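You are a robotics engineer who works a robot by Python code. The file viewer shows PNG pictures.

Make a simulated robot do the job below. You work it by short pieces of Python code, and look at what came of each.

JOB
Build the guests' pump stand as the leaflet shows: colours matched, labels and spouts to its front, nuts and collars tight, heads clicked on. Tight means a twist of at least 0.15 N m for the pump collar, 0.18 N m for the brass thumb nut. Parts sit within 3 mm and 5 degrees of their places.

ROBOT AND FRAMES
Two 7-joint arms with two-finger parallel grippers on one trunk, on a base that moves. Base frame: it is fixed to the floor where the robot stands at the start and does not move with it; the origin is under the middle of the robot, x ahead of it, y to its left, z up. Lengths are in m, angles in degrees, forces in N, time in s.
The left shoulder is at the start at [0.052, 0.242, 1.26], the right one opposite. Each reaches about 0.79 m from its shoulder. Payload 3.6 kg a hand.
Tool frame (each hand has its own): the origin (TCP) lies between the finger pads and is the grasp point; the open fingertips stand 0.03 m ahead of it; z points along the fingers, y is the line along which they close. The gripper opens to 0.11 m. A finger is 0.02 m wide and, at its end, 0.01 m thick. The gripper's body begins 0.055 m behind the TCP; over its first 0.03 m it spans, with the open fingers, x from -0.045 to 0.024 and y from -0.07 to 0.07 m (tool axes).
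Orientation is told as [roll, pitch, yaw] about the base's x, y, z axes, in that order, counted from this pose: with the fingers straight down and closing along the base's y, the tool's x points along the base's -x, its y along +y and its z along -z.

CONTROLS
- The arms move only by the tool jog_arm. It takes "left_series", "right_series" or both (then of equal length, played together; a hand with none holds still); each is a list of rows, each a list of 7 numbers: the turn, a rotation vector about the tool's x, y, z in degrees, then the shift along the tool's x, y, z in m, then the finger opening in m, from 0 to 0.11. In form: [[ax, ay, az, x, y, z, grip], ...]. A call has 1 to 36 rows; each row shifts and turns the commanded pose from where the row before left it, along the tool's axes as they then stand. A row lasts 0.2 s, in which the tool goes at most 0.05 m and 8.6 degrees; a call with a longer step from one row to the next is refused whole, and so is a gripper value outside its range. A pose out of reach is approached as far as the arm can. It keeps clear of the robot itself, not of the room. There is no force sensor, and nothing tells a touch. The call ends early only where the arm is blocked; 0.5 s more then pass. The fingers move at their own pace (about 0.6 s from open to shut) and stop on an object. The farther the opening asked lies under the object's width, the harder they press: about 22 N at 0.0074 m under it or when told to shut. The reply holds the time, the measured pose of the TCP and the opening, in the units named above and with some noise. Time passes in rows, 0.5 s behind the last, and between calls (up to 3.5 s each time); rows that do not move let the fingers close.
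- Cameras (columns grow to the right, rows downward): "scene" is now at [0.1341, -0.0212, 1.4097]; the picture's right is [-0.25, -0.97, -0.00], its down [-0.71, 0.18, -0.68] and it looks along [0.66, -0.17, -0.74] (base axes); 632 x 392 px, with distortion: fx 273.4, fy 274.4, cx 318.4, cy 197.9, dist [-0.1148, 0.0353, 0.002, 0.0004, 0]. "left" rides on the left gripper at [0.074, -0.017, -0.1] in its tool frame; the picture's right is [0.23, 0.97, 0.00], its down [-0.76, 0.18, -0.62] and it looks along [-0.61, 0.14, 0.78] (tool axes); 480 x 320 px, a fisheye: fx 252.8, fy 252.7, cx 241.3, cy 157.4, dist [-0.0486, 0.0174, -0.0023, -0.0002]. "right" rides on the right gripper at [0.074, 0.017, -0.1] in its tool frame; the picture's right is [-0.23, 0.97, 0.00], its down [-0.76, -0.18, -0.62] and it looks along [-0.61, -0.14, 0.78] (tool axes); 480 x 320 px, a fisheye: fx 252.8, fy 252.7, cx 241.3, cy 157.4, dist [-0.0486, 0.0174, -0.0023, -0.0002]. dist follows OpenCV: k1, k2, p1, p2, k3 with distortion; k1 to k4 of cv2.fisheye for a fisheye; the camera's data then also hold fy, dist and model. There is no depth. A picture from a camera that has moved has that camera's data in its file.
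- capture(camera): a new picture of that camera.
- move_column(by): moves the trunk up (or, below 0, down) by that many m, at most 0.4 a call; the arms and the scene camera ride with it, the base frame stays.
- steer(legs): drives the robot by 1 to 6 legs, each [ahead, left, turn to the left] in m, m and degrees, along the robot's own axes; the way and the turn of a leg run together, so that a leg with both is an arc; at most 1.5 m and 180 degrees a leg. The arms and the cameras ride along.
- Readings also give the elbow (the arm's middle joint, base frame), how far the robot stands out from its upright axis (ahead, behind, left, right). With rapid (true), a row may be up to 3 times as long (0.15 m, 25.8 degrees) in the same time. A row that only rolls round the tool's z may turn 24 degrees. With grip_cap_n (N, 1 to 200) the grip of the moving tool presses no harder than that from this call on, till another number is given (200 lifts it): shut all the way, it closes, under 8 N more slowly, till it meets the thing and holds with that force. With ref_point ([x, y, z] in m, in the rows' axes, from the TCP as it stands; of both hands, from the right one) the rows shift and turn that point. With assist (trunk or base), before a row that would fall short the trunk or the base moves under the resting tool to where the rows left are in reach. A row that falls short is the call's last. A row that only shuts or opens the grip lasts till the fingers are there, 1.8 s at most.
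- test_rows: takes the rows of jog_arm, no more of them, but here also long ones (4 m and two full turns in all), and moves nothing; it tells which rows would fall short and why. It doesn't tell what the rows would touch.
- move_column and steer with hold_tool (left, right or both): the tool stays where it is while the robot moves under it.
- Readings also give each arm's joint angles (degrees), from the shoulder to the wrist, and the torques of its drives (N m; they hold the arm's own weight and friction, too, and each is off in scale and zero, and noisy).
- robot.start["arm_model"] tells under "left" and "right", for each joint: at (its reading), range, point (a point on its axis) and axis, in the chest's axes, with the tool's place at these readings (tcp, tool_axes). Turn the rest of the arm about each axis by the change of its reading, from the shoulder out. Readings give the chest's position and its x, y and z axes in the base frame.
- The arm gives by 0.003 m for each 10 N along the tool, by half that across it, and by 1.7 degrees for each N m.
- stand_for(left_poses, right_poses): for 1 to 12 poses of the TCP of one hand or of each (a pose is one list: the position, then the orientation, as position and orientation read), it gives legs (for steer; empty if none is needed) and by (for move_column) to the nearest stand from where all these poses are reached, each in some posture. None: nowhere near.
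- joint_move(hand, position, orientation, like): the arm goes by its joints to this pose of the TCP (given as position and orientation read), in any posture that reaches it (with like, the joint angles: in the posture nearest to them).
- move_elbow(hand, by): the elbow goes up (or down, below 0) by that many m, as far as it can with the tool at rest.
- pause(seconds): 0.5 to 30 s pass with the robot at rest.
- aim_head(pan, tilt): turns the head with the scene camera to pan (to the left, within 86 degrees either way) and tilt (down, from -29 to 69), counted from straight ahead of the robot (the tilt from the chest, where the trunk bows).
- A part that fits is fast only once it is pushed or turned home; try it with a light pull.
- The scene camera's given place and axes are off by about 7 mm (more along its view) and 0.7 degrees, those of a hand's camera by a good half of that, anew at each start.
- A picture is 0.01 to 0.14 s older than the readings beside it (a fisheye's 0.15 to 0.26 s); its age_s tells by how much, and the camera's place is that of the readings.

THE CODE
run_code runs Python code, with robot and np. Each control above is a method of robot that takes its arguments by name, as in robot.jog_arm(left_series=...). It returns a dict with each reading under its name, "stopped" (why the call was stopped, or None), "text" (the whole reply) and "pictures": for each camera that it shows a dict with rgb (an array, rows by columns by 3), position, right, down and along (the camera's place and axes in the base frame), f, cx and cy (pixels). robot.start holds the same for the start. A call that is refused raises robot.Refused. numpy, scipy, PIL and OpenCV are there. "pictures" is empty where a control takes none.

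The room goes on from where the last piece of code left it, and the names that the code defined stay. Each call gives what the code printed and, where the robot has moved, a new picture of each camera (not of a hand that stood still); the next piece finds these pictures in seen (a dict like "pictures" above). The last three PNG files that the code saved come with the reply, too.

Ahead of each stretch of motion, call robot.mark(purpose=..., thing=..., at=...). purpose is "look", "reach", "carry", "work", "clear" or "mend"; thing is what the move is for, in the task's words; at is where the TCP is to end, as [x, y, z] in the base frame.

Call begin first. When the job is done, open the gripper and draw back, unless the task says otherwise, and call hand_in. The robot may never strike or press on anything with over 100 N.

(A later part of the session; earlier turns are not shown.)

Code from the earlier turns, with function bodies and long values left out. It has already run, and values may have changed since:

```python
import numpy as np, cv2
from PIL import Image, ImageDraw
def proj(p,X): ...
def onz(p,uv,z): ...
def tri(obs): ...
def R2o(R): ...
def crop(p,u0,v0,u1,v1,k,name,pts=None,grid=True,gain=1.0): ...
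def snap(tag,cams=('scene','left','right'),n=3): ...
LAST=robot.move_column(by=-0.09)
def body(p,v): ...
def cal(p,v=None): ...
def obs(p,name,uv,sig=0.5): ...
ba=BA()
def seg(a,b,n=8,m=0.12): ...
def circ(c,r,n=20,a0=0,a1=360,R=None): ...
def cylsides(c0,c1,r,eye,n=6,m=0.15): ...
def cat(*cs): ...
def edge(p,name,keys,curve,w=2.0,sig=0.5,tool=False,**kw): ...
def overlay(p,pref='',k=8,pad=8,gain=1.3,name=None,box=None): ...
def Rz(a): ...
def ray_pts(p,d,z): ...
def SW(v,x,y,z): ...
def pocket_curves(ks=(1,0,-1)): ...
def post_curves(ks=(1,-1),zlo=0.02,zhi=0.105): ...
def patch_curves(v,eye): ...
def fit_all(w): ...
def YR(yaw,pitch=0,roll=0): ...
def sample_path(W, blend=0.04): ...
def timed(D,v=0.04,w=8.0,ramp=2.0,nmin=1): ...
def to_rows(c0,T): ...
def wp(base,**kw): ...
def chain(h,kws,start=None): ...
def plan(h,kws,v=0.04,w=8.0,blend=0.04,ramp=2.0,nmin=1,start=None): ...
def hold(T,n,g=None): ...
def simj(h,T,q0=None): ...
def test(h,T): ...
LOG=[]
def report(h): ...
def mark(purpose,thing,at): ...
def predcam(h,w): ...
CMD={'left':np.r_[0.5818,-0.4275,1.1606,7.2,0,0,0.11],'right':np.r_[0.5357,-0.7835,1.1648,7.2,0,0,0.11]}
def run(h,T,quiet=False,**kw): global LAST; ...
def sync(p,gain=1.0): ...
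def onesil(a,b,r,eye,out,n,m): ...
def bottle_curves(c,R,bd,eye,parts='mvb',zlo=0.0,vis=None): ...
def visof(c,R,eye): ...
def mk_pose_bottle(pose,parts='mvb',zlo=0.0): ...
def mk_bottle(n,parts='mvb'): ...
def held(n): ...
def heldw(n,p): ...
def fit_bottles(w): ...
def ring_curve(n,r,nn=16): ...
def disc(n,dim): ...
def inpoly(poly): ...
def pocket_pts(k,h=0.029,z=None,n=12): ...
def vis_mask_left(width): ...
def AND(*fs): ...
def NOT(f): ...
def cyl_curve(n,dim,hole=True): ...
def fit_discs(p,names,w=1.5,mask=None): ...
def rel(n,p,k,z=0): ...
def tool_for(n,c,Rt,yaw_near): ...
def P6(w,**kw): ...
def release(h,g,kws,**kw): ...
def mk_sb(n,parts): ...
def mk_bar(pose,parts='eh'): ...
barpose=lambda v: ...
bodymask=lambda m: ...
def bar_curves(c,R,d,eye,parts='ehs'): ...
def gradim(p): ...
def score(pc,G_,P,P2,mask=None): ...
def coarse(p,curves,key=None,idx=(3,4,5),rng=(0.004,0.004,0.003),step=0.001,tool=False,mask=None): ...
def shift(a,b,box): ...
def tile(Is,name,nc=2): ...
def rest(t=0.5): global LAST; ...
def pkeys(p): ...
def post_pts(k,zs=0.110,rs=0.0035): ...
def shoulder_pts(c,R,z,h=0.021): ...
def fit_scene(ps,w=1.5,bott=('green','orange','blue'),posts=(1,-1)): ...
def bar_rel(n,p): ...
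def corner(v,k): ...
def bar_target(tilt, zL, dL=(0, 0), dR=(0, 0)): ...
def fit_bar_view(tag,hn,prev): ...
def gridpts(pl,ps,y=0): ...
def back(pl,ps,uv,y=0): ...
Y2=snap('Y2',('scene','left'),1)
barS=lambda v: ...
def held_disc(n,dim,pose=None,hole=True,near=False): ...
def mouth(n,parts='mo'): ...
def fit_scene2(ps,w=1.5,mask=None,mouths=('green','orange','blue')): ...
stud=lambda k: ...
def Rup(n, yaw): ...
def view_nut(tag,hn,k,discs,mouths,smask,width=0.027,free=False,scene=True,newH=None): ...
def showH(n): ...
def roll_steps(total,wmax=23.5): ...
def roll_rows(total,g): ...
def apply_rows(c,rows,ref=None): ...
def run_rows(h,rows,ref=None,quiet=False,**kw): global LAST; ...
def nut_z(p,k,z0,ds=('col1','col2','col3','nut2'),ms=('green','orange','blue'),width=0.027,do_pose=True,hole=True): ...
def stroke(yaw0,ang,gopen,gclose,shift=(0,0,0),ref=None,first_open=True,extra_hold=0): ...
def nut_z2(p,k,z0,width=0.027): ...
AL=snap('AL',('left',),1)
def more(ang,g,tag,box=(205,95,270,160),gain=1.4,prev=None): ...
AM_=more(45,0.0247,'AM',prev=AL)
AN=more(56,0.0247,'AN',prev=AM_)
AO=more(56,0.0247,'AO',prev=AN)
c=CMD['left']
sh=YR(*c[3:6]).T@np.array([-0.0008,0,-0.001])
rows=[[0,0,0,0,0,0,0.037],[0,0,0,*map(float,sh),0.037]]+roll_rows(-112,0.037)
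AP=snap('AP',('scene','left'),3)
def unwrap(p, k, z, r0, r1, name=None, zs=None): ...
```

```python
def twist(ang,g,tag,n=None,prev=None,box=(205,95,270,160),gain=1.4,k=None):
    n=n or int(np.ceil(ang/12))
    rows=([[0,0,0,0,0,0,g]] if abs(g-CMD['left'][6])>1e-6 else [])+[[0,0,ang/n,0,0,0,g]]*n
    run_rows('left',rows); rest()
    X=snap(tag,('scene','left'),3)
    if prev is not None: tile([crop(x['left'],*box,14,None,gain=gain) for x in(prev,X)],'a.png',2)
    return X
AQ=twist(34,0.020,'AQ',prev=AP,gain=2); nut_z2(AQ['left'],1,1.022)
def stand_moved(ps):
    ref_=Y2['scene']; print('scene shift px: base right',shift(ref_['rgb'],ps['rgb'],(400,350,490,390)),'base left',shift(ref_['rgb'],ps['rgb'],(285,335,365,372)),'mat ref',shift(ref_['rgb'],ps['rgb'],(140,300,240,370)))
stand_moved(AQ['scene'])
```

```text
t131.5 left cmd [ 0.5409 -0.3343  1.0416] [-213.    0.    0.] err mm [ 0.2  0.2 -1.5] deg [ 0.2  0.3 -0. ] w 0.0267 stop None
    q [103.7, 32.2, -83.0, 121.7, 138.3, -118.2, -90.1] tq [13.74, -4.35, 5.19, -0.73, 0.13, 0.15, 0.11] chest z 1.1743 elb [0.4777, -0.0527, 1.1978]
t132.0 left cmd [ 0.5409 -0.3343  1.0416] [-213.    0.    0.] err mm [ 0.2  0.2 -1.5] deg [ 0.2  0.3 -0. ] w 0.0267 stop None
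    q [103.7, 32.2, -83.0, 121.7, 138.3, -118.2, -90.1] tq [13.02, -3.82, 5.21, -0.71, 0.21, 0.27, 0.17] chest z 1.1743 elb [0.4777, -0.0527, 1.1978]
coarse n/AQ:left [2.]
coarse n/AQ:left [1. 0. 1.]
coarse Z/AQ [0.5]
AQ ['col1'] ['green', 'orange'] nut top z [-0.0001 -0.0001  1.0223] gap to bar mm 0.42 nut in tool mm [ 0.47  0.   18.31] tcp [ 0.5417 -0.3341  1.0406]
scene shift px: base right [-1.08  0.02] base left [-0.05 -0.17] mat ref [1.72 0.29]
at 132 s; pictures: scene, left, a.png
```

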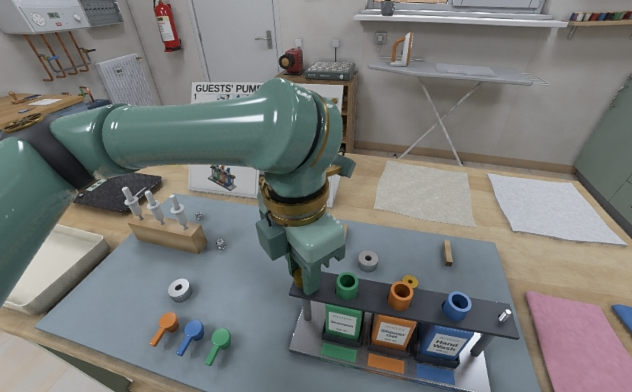

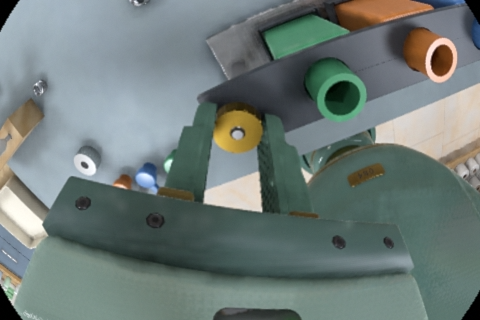

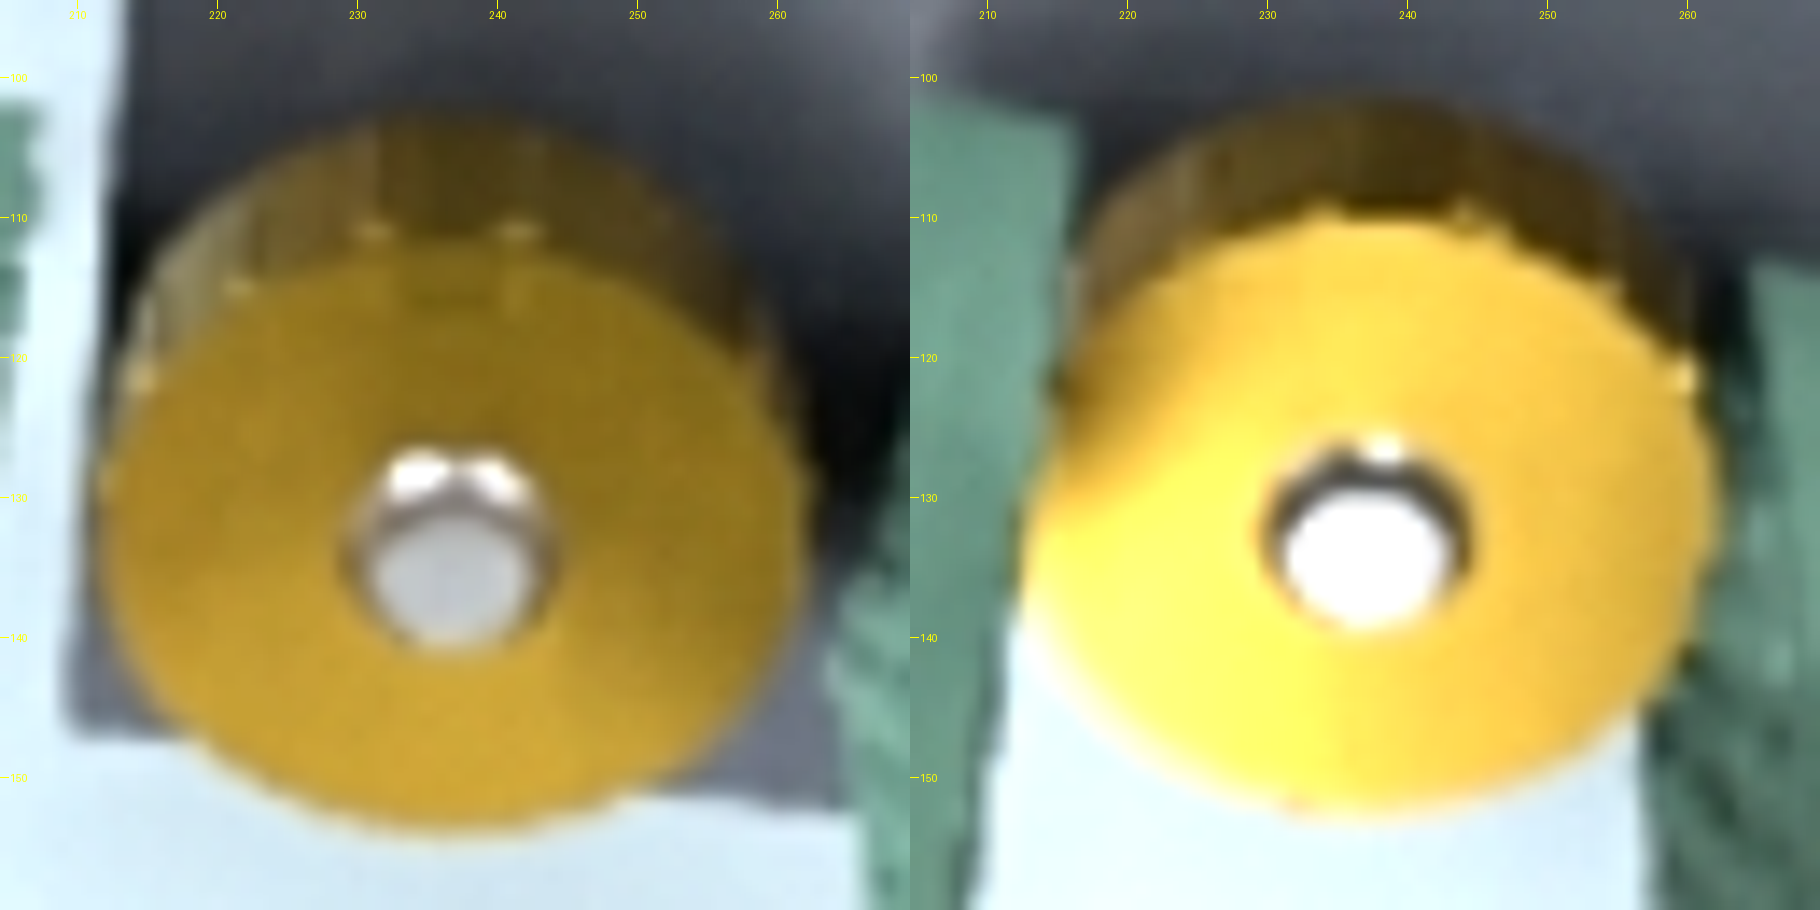

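```python
AR=twist(17,0.020,'AR',prev=AQ,gain=1.4); nut_z2(AR['left'],1,1.022)
```

```text
t132.8 left cmd [ 0.5409 -0.3343  1.0416] [-230.    0.    0.] err mm [ 0.6 -0.1 -1.1] deg [-0.1  0.1  0.3] w 0.0275 stop None
    q [100.9, 31.8, -79.9, 121.8, 139.2, -122.2, -104.1] tq [12.57, -3.97, 5.44, -0.94, 0.33, 0.17, 0.08] chest z 1.1743 elb [0.4834, -0.0551, 1.1823]
t133.3 left cmd [ 0.5409 -0.3343  1.0416] [-230.    0.    0.] err mm [ 0.6 -0.1 -1.1] deg [-0.1  0.1  0.2] w 0.0274 stop None
    q [100.9, 31.8, -79.9, 121.8, 139.2, -122.2, -104.2] tq [12.96, -3.77, 5.13, -0.66, 0.34, 0.31, 0.17] chest z 1.1743 elb [0.4834, -0.0551, 1.1823]
coarse n/AR:left [2.]
coarse n/AR:left [ 1. -1.  1.]
coarse Z/AR [0.5]
AR [] ['green'] nut top z [ 0.     -0.0002  1.0223] gap to bar mm 0.4 nut in tool mm [-0.09  0.05 18.66] tcp [ 0.5422 -0.3344  1.0409]
at 133 s; pictures: scene, left, a.png
```

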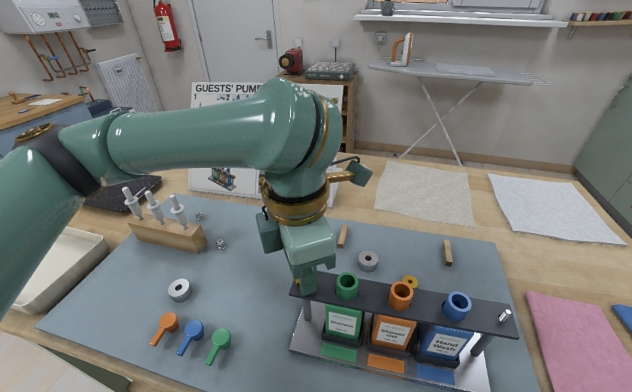

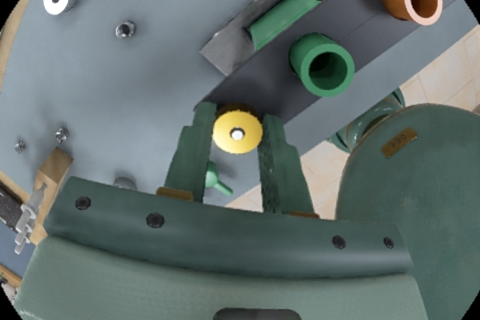

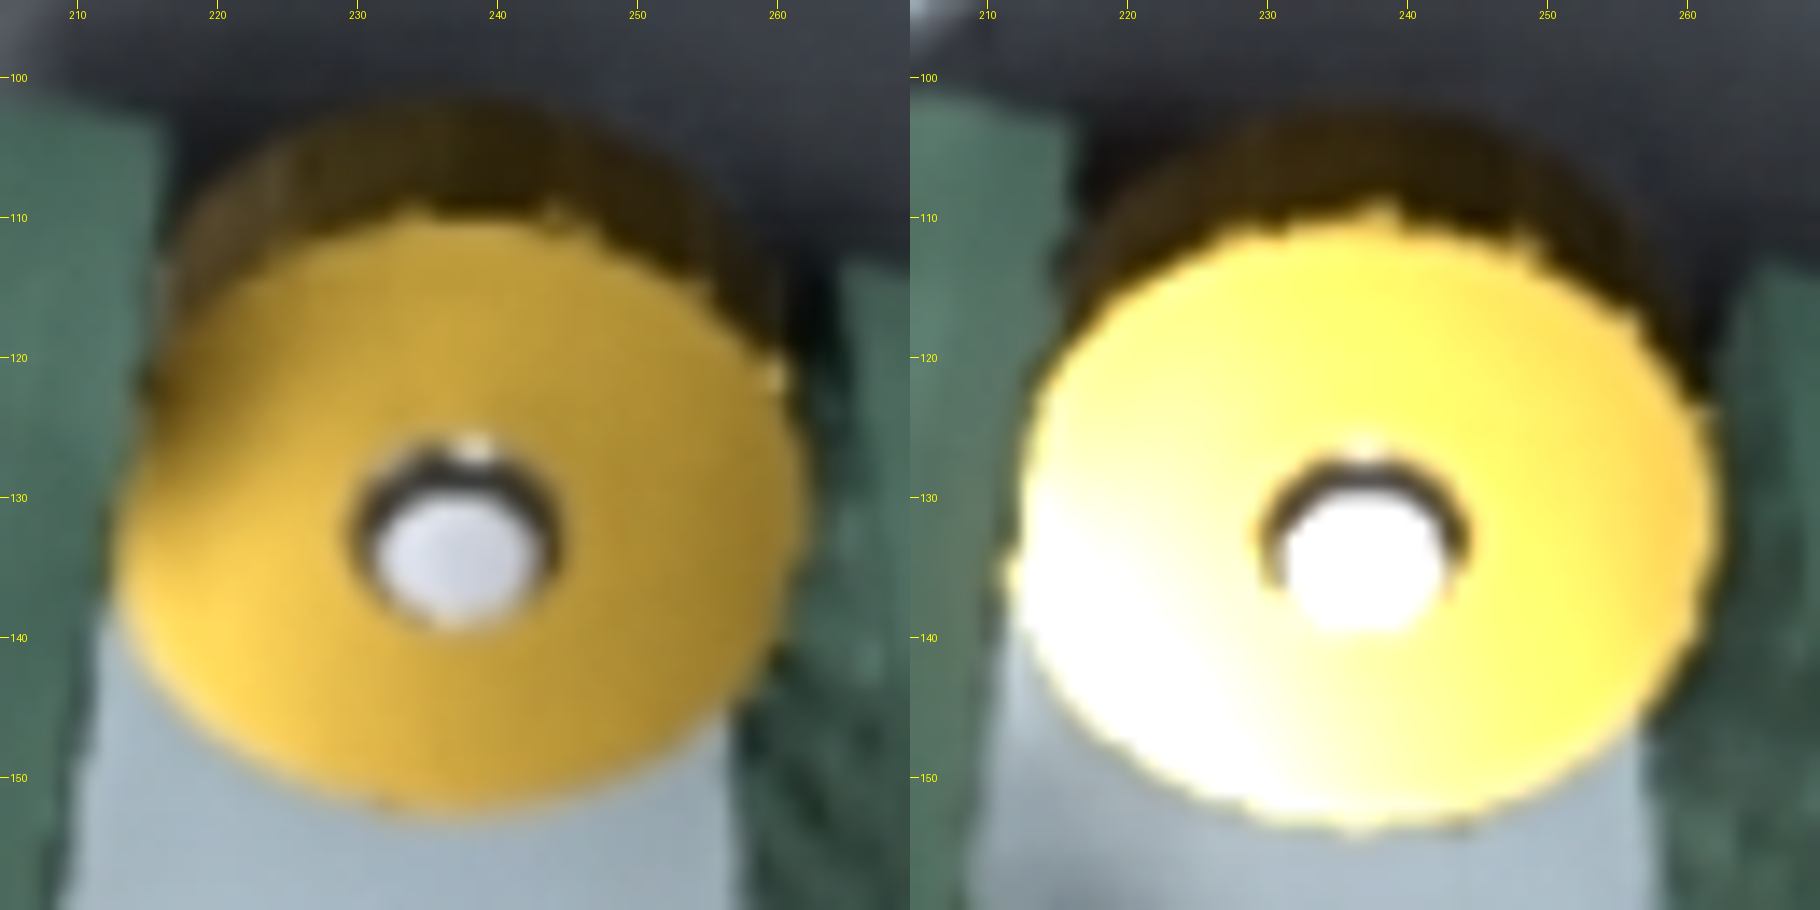

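```python
AS=twist(21,0.020,'AS',prev=AR,gain=1.2); nut_z2(AS['left'],1,1.022)
for X in(AM_,AN,AO,AP,AQ,AR,AS):
    t,R=body(X['left'],ba.v); print(X['left']['tag'],R2o(R).round(2),X['left']['rd']['left_orientation'],X['left']['rd']['left_gripper_width'])
```

```text
t134.1 left cmd [ 0.5409 -0.3343  1.0416] [-251.    0.    0.] err mm [0.4 1.4 1.4] deg [ 0.2 -0.3  0.3] w 0.0274 stop None
    q [96.8, 31.0, -75.1, 122.0, 141.7, -129.0, -120.0] tq [12.28, -4.91, 5.09, 0.1, 0.57, 0.67, 0.08] chest z 1.1734 elb [0.4819, -0.0601, 1.1671]
t134.6 left cmd [ 0.5409 -0.3343  1.0416] [-251.    0.    0.] err mm [0.3 1.4 1.4] deg [ 0.1 -0.3  0.4] w 0.0267 stop None
    q [96.8, 31.0, -75.1, 122.0, 141.6, -129.0, -120.1] tq [12.24, -4.79, 5.11, 0.32, 0.83, 0.82, 0.02] chest z 1.1735 elb [0.4823, -0.0576, 1.1637]
coarse n/AS:left [8.]
coarse n/AS:left [ 0. -2.  0.]
coarse Z/AS [0.5]
AS ['col3'] ['green'] nut top z [ 0.0001 -0.0001  1.0223] gap to bar mm 0.39 nut in tool mm [ 0.52  0.05 19.17] tcp [ 0.5419 -0.3339  1.0414]
AM [  -0.18    0.17 -179.29] [0.0, 0.1, -179.3] 0.027
AN [ -0.21   0.52 124.76] [0.0, 0.5, 124.6] 0.027
AO [-0.36 -0.03 68.98] [-0.3, 0.1, 68.9] 0.0273
AP [  -0.06    0.05 -179.16] [0.2, 0.0, -179.2] 0.0374
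AQ [ -0.21  -0.18 146.97] [0.0, -0.3, 147.0] 0.0267
AR [ -0.11   0.11 130.23] [0.1, 0.0, 130.2] 0.0274
AS [ -0.49  -0.03 109.41] [-0.3, 0.0, 109.4] 0.0267
at 135 s; pictures: scene, left, a.png
```

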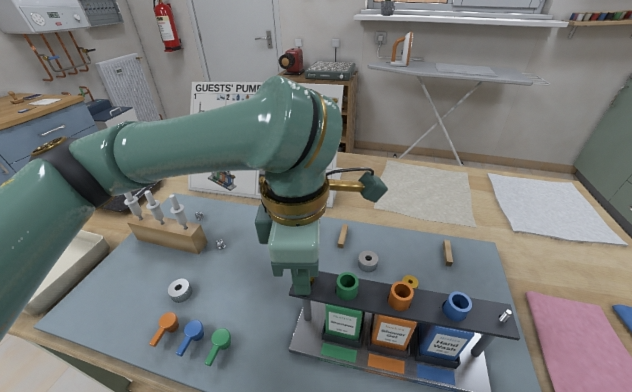

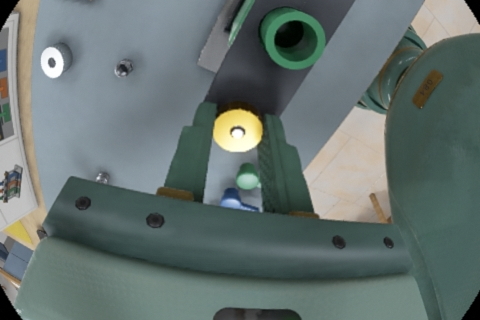

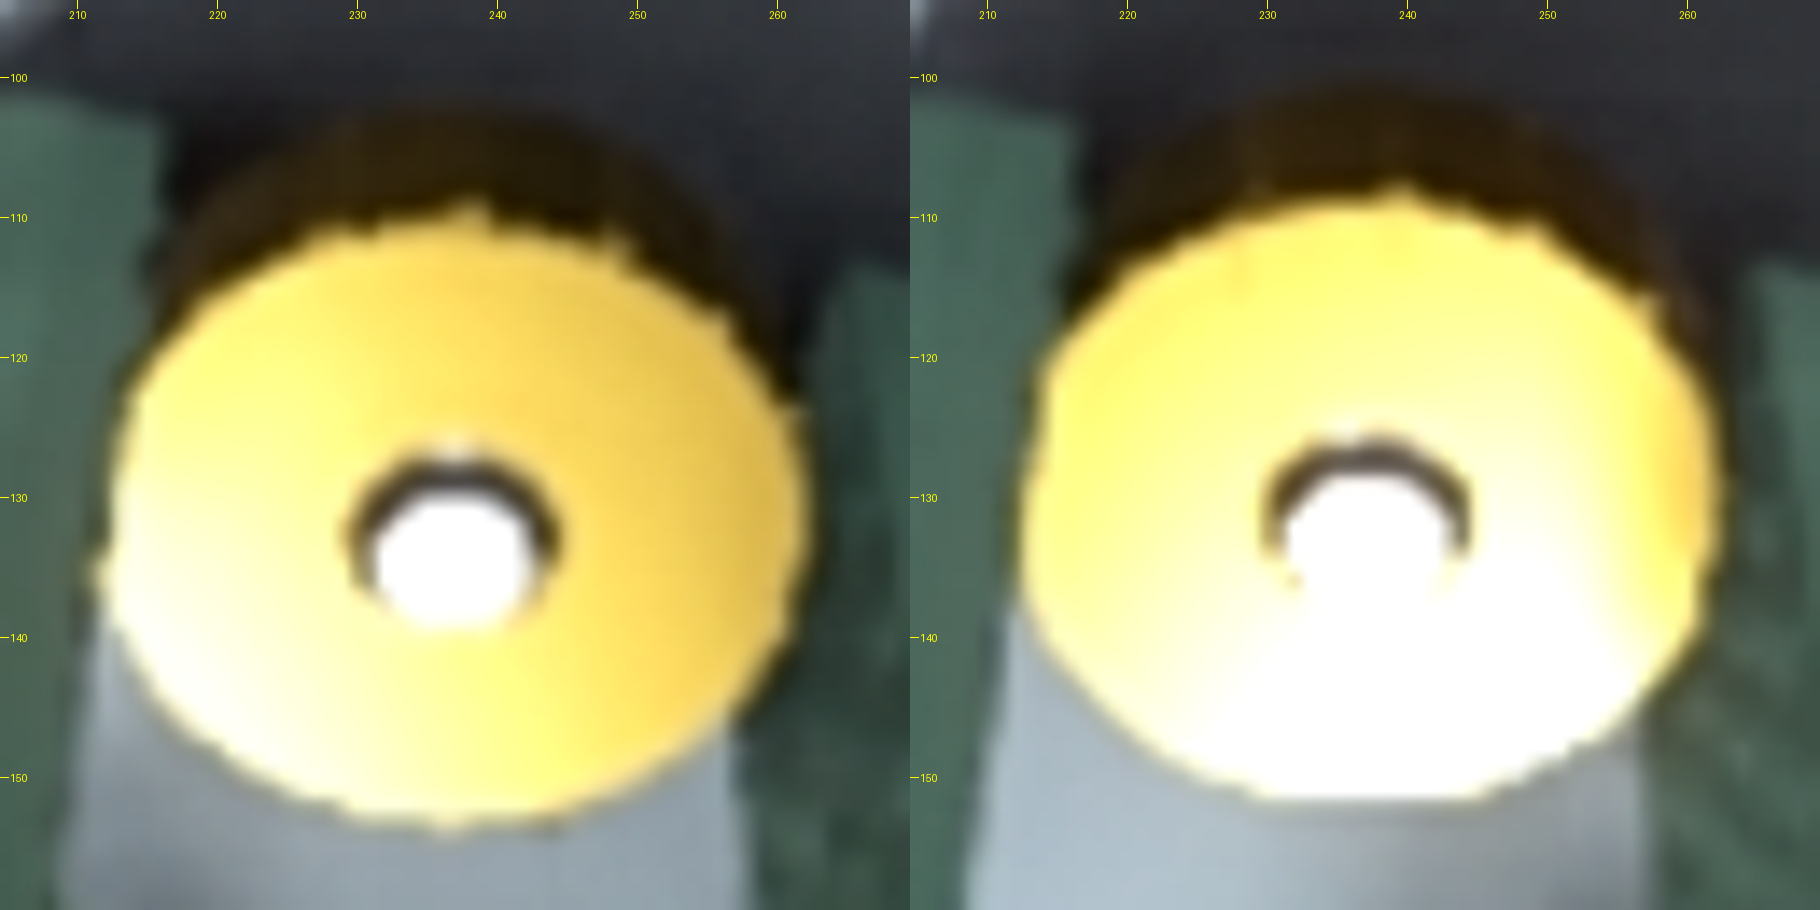

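```python
def tq_avg(n=4):
    global LAST
    v=[]
    for i in range(n):
        LAST=robot.pause(seconds=0.5); v.append(LAST['left_joint torques'][4:]+[LAST['left_orientation'][2],LAST['left_gripper_width']*1000,LAST['left_joint angles'][6]])
    print(np.array(v)); return np.mean(v,0)
print(tq_avg(4))
free=[l[6][6] for l in LOG if l[0]=='left' and l[1]<125.5]; print('idle',np.mean(free),np.std(free),np.median(free))
tile([unwrap(x['left'],1,0,0.0125,0.016) for x in(AO,AP,AQ,AR,AS)],'a.png',1)
```

```text
[[   0.71    0.85    0.09  109.3    26.7  -120.2 ]
 [   0.75    0.84    0.14  109.3    26.7  -120.2 ]
 [   0.75    0.83    0.13  109.1    26.7  -120.2 ]
 [   0.75    0.84    0.13  109.1    26.7  -120.3 ]]
[   0.74      0.84      0.1225  109.2      26.7    -120.225 ]
idle 0.24804347826086962 0.050888606618317574 0.25
at 137 s; pictures: scene, a.png
```

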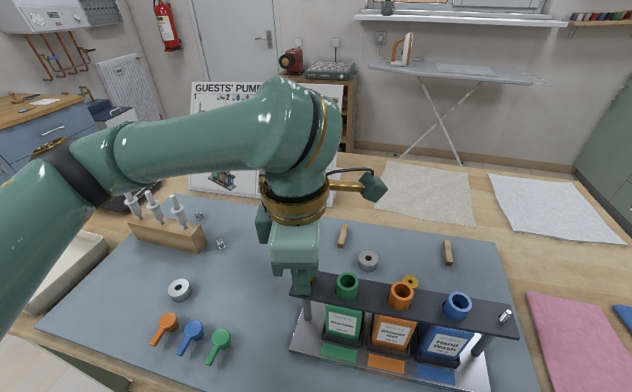

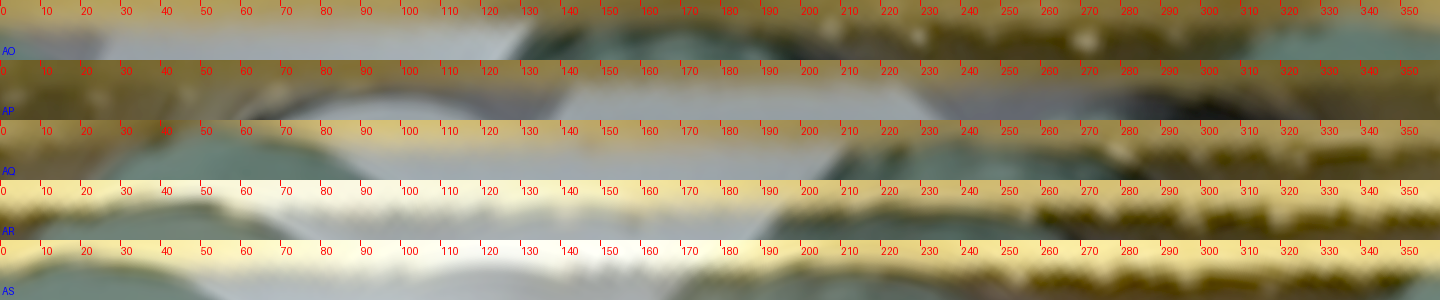

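```python
import inspect
X=snap('R0')
from PIL import Image
print({k:v for k,v in LAST.items() if k not in('pictures','text')})
Image.fromarray(X['scene']['rgb']).resize((1896,1176),Image.LANCZOS).save('s.png')
Image.fromarray(X['left']['rgb']).resize((1440,960),Image.LANCZOS).save('l.png')
Image.fromarray(X['right']['rgb']).resize((1440,960),Image.LANCZOS).save('r.png')
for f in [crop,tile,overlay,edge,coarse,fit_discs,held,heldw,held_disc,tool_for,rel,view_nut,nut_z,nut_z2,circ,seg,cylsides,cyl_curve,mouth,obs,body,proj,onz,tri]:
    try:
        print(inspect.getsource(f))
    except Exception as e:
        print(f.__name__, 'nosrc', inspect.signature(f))
```

```text
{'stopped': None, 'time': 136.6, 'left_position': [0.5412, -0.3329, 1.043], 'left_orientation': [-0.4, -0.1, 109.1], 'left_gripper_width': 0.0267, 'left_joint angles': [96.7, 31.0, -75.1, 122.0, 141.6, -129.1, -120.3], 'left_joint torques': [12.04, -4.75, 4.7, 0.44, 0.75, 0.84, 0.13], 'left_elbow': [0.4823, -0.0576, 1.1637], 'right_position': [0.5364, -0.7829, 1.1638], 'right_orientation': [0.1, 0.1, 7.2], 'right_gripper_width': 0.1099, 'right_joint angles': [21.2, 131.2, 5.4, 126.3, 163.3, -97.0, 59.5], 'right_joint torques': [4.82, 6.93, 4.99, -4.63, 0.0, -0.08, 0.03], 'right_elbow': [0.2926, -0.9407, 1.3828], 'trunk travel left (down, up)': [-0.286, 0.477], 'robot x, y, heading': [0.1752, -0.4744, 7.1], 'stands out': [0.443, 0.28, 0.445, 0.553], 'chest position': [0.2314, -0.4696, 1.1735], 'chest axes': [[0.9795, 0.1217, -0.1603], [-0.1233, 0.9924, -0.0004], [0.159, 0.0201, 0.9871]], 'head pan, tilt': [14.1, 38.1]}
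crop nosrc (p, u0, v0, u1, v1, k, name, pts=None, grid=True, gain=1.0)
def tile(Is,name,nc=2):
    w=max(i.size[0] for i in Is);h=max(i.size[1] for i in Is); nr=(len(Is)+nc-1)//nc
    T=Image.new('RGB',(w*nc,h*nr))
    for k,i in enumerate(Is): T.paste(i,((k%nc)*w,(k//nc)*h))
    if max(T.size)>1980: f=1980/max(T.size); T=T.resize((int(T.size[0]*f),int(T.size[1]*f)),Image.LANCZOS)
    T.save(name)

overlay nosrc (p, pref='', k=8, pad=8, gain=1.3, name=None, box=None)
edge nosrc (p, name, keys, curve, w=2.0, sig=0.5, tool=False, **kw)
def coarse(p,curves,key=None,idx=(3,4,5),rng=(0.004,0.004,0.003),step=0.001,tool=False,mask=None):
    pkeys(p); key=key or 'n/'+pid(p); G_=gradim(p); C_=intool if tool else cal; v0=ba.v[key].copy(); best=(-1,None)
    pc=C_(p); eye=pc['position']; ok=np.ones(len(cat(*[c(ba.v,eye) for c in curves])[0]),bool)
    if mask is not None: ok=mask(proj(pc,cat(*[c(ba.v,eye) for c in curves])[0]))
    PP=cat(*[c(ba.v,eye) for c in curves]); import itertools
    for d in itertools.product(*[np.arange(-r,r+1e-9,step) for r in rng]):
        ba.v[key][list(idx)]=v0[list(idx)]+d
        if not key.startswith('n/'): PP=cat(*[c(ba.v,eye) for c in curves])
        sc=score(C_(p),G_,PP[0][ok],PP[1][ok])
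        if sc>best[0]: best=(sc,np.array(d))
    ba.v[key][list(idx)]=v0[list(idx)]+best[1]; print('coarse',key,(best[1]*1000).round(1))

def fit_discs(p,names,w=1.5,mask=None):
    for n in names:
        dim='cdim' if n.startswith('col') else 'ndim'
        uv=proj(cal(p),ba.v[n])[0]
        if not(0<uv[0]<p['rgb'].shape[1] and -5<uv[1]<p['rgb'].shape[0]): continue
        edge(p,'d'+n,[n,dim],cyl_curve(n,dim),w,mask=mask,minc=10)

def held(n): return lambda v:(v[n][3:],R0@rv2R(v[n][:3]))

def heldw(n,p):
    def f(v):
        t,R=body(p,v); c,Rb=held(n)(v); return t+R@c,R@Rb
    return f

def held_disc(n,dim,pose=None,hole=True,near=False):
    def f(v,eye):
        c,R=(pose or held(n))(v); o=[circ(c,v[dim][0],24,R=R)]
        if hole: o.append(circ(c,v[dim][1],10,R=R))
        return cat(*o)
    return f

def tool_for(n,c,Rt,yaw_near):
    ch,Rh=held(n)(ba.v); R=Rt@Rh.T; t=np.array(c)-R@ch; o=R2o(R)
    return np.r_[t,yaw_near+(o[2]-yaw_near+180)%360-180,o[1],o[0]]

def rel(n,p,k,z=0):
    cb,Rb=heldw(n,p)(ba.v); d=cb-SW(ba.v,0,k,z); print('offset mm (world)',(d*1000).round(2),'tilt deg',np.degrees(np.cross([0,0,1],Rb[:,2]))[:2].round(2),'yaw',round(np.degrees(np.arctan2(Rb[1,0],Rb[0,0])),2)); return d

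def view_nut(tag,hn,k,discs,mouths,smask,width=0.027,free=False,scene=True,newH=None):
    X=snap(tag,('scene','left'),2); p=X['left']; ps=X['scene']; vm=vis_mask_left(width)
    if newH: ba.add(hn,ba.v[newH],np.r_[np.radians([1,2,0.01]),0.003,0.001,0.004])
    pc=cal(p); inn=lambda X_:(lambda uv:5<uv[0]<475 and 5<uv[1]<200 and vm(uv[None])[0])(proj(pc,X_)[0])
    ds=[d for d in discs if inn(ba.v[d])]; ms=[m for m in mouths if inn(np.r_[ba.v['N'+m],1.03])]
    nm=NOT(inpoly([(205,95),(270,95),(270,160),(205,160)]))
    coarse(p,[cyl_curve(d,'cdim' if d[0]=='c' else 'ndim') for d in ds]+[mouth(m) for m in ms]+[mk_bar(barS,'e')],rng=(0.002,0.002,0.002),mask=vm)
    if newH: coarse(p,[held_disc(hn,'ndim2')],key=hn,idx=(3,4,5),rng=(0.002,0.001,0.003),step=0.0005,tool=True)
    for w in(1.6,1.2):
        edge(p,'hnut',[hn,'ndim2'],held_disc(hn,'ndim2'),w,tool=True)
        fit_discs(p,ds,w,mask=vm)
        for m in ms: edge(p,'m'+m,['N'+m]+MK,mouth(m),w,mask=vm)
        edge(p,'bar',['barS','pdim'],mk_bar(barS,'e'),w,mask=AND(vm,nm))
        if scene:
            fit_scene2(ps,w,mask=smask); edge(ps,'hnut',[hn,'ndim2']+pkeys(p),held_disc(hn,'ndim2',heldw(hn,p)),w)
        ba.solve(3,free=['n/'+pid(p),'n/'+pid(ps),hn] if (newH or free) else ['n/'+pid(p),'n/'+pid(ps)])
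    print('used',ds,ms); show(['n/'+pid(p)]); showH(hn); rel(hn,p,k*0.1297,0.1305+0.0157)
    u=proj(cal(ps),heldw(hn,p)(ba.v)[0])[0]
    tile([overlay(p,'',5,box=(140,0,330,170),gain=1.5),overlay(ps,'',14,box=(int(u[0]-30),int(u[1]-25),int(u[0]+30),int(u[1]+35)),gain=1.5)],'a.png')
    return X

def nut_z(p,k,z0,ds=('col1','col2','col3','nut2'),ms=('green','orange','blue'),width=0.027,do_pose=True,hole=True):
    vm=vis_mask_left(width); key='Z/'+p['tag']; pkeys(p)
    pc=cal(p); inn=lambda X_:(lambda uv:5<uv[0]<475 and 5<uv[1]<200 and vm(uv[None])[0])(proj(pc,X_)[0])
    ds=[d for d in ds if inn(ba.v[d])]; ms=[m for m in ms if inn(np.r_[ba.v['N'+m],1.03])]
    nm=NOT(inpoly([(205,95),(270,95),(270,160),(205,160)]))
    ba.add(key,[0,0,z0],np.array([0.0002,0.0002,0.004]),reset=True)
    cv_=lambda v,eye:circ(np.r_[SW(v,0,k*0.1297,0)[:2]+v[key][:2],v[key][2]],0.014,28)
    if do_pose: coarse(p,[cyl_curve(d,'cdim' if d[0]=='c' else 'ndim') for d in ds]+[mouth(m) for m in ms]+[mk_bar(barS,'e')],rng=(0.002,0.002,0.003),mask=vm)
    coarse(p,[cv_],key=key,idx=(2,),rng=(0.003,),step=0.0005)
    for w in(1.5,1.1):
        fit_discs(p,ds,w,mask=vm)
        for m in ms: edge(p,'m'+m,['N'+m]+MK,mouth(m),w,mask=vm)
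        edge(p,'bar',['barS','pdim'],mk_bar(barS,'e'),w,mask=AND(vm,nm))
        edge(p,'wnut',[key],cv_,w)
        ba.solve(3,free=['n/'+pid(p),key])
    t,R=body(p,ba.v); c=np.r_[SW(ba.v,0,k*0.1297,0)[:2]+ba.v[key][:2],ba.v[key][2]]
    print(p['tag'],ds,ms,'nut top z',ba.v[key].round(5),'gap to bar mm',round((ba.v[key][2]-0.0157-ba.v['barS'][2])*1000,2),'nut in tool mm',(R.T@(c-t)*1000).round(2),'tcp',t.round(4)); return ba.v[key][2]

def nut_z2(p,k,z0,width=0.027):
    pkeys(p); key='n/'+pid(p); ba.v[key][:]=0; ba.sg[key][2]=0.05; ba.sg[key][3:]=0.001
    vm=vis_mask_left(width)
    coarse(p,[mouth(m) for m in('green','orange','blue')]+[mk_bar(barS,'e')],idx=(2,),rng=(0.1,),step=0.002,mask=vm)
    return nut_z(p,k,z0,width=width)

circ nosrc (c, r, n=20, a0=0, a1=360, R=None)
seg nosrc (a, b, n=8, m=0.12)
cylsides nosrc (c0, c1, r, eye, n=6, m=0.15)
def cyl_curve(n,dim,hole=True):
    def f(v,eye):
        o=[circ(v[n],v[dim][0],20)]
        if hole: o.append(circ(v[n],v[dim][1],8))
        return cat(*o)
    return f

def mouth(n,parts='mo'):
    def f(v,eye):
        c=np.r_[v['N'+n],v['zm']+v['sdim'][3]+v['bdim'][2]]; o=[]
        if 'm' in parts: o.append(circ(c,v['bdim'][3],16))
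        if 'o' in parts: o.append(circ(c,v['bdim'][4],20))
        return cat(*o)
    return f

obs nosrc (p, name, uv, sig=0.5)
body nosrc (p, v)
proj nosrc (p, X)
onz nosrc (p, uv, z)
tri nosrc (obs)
at 137 s; pictures: s.png, l.png, r.png
```

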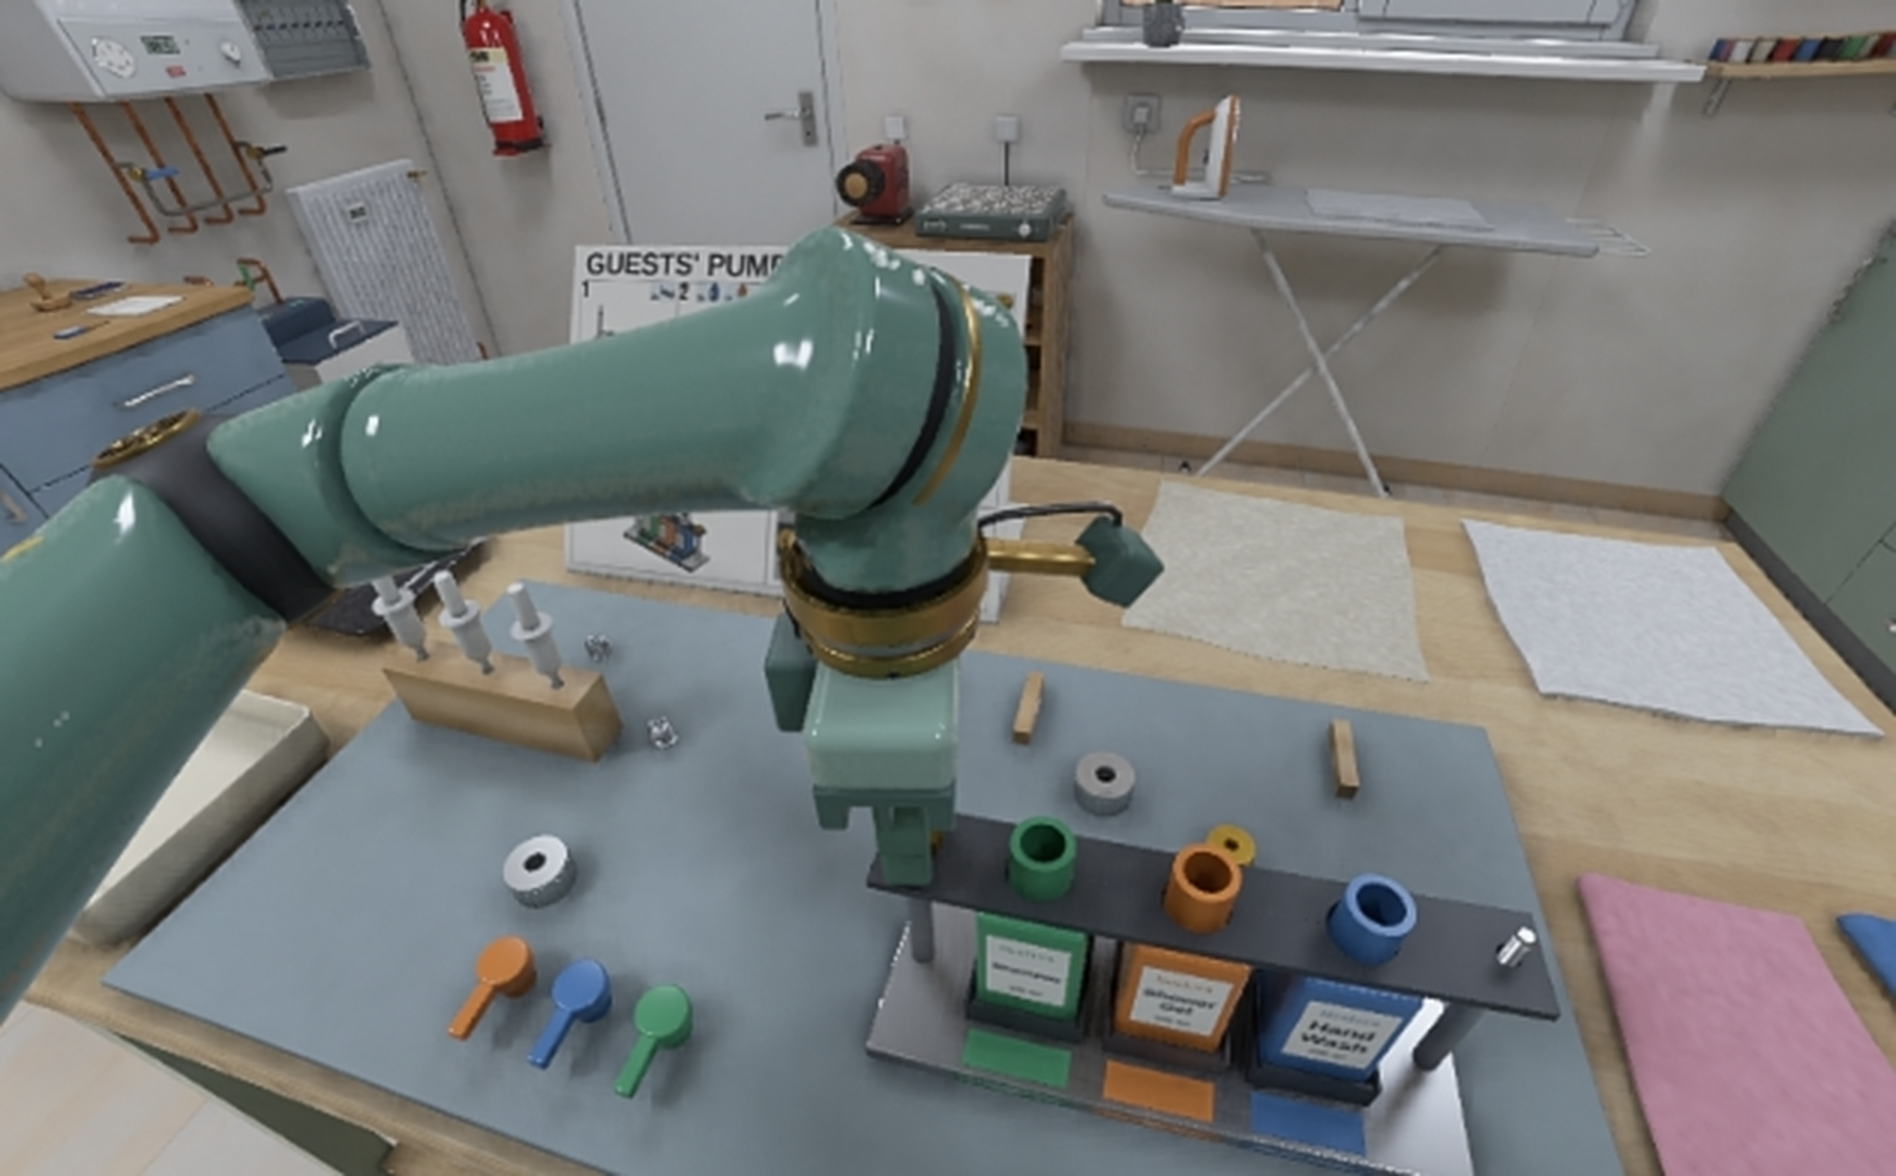

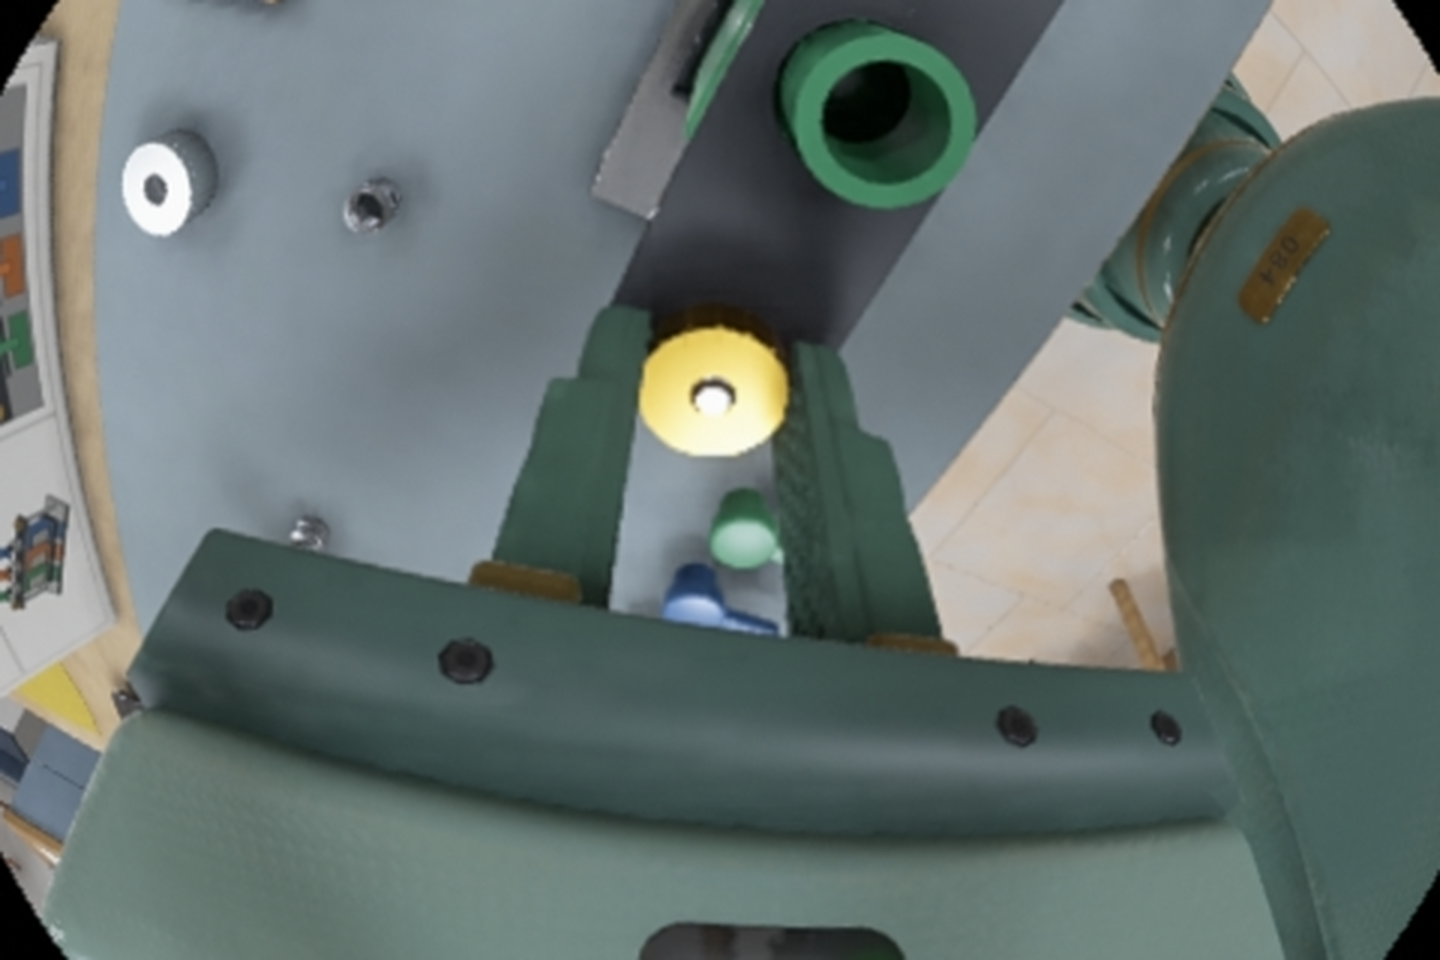

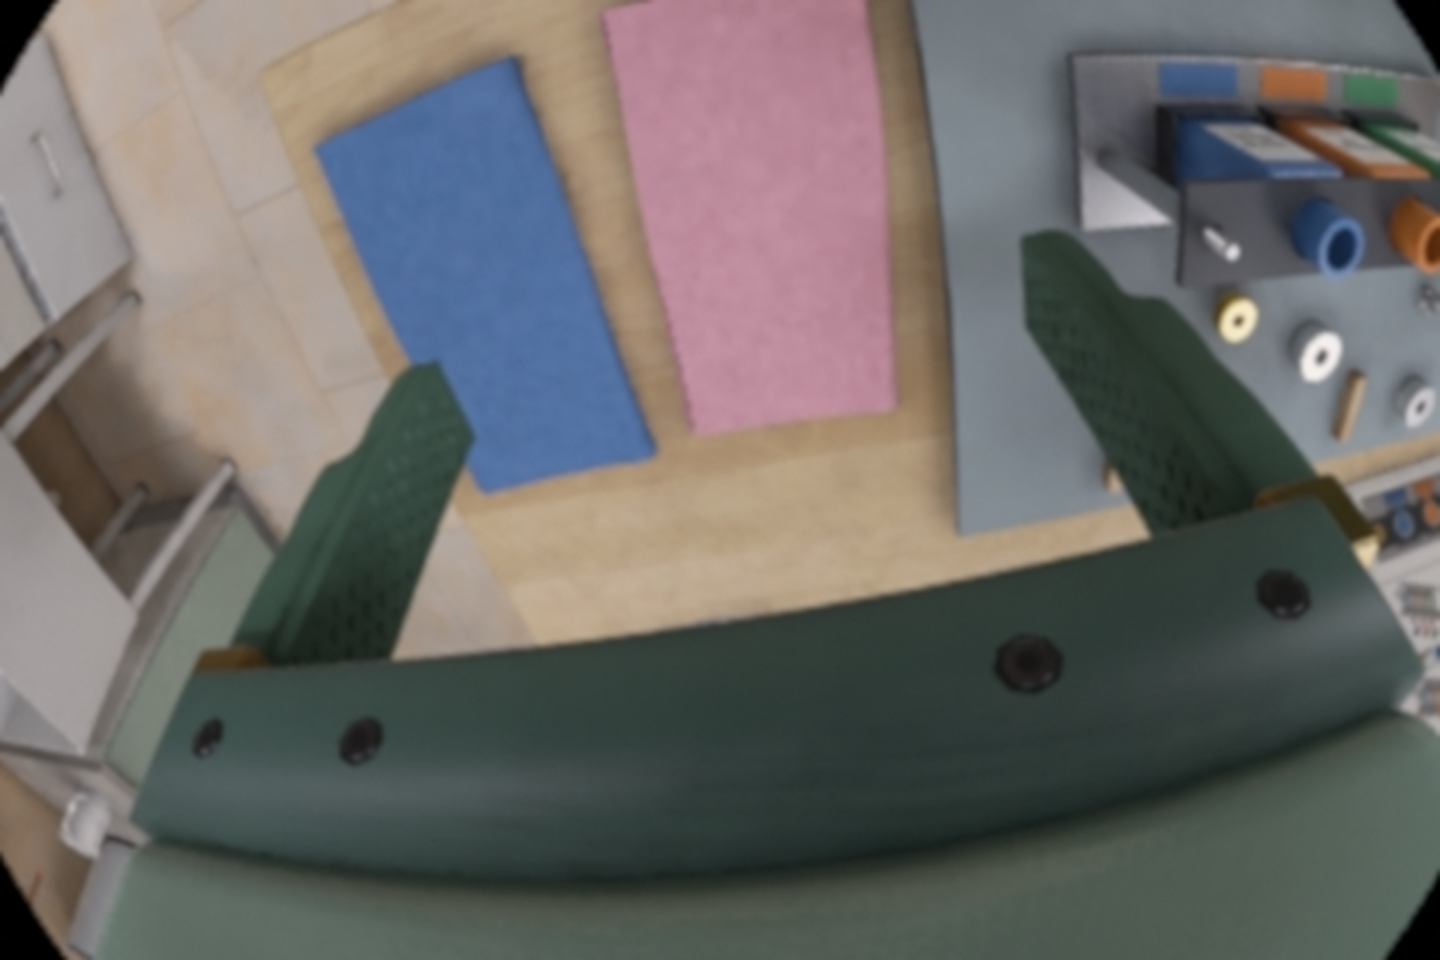

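```python
mark('work','left brass thumb nut',CMD['left'][:3])
A0=X
rows=[[0,0,0,0,0,0,0.0]]+[[0,0,17,0,0,0,0.0]]*2
run_rows('left',rows)
print(LAST['left_joint torques'],LAST['left_orientation'],CMD['left'][3]+360)
X=snap('R1',('scene','left'),3)
print(LAST['left_joint torques'],LAST['left_orientation'])
tile([crop(x['left'],205,95,270,160,14,None,gain=1.4) for x in(A0,X)],'a.png',2)
```

```text
t137.7 left cmd [ 0.5409 -0.3343  1.0416] [-285.    0.    0.] err mm [ 1.9 -0.3  0.3] deg [-0.1 -0.2  0.2] w 0.0272 stop None
    q [91.3, 29.5, -69.1, 121.9, 145.4, -138.0, -147.8] tq [11.88, -2.7, 3.89, 0.5, 0.54, 0.12, 0.09] chest z 1.1739 elb [0.4845, -0.064, 1.1442]
[11.88, -2.7, 3.89, 0.5, 0.54, 0.12, 0.09] [-0.2, 0.0, 75.2] 75.0
[11.88, -2.7, 3.89, 0.5, 0.54, 0.12, 0.09] [-0.2, 0.0, 75.2]
at 138 s; pictures: scene, left, a.png
```

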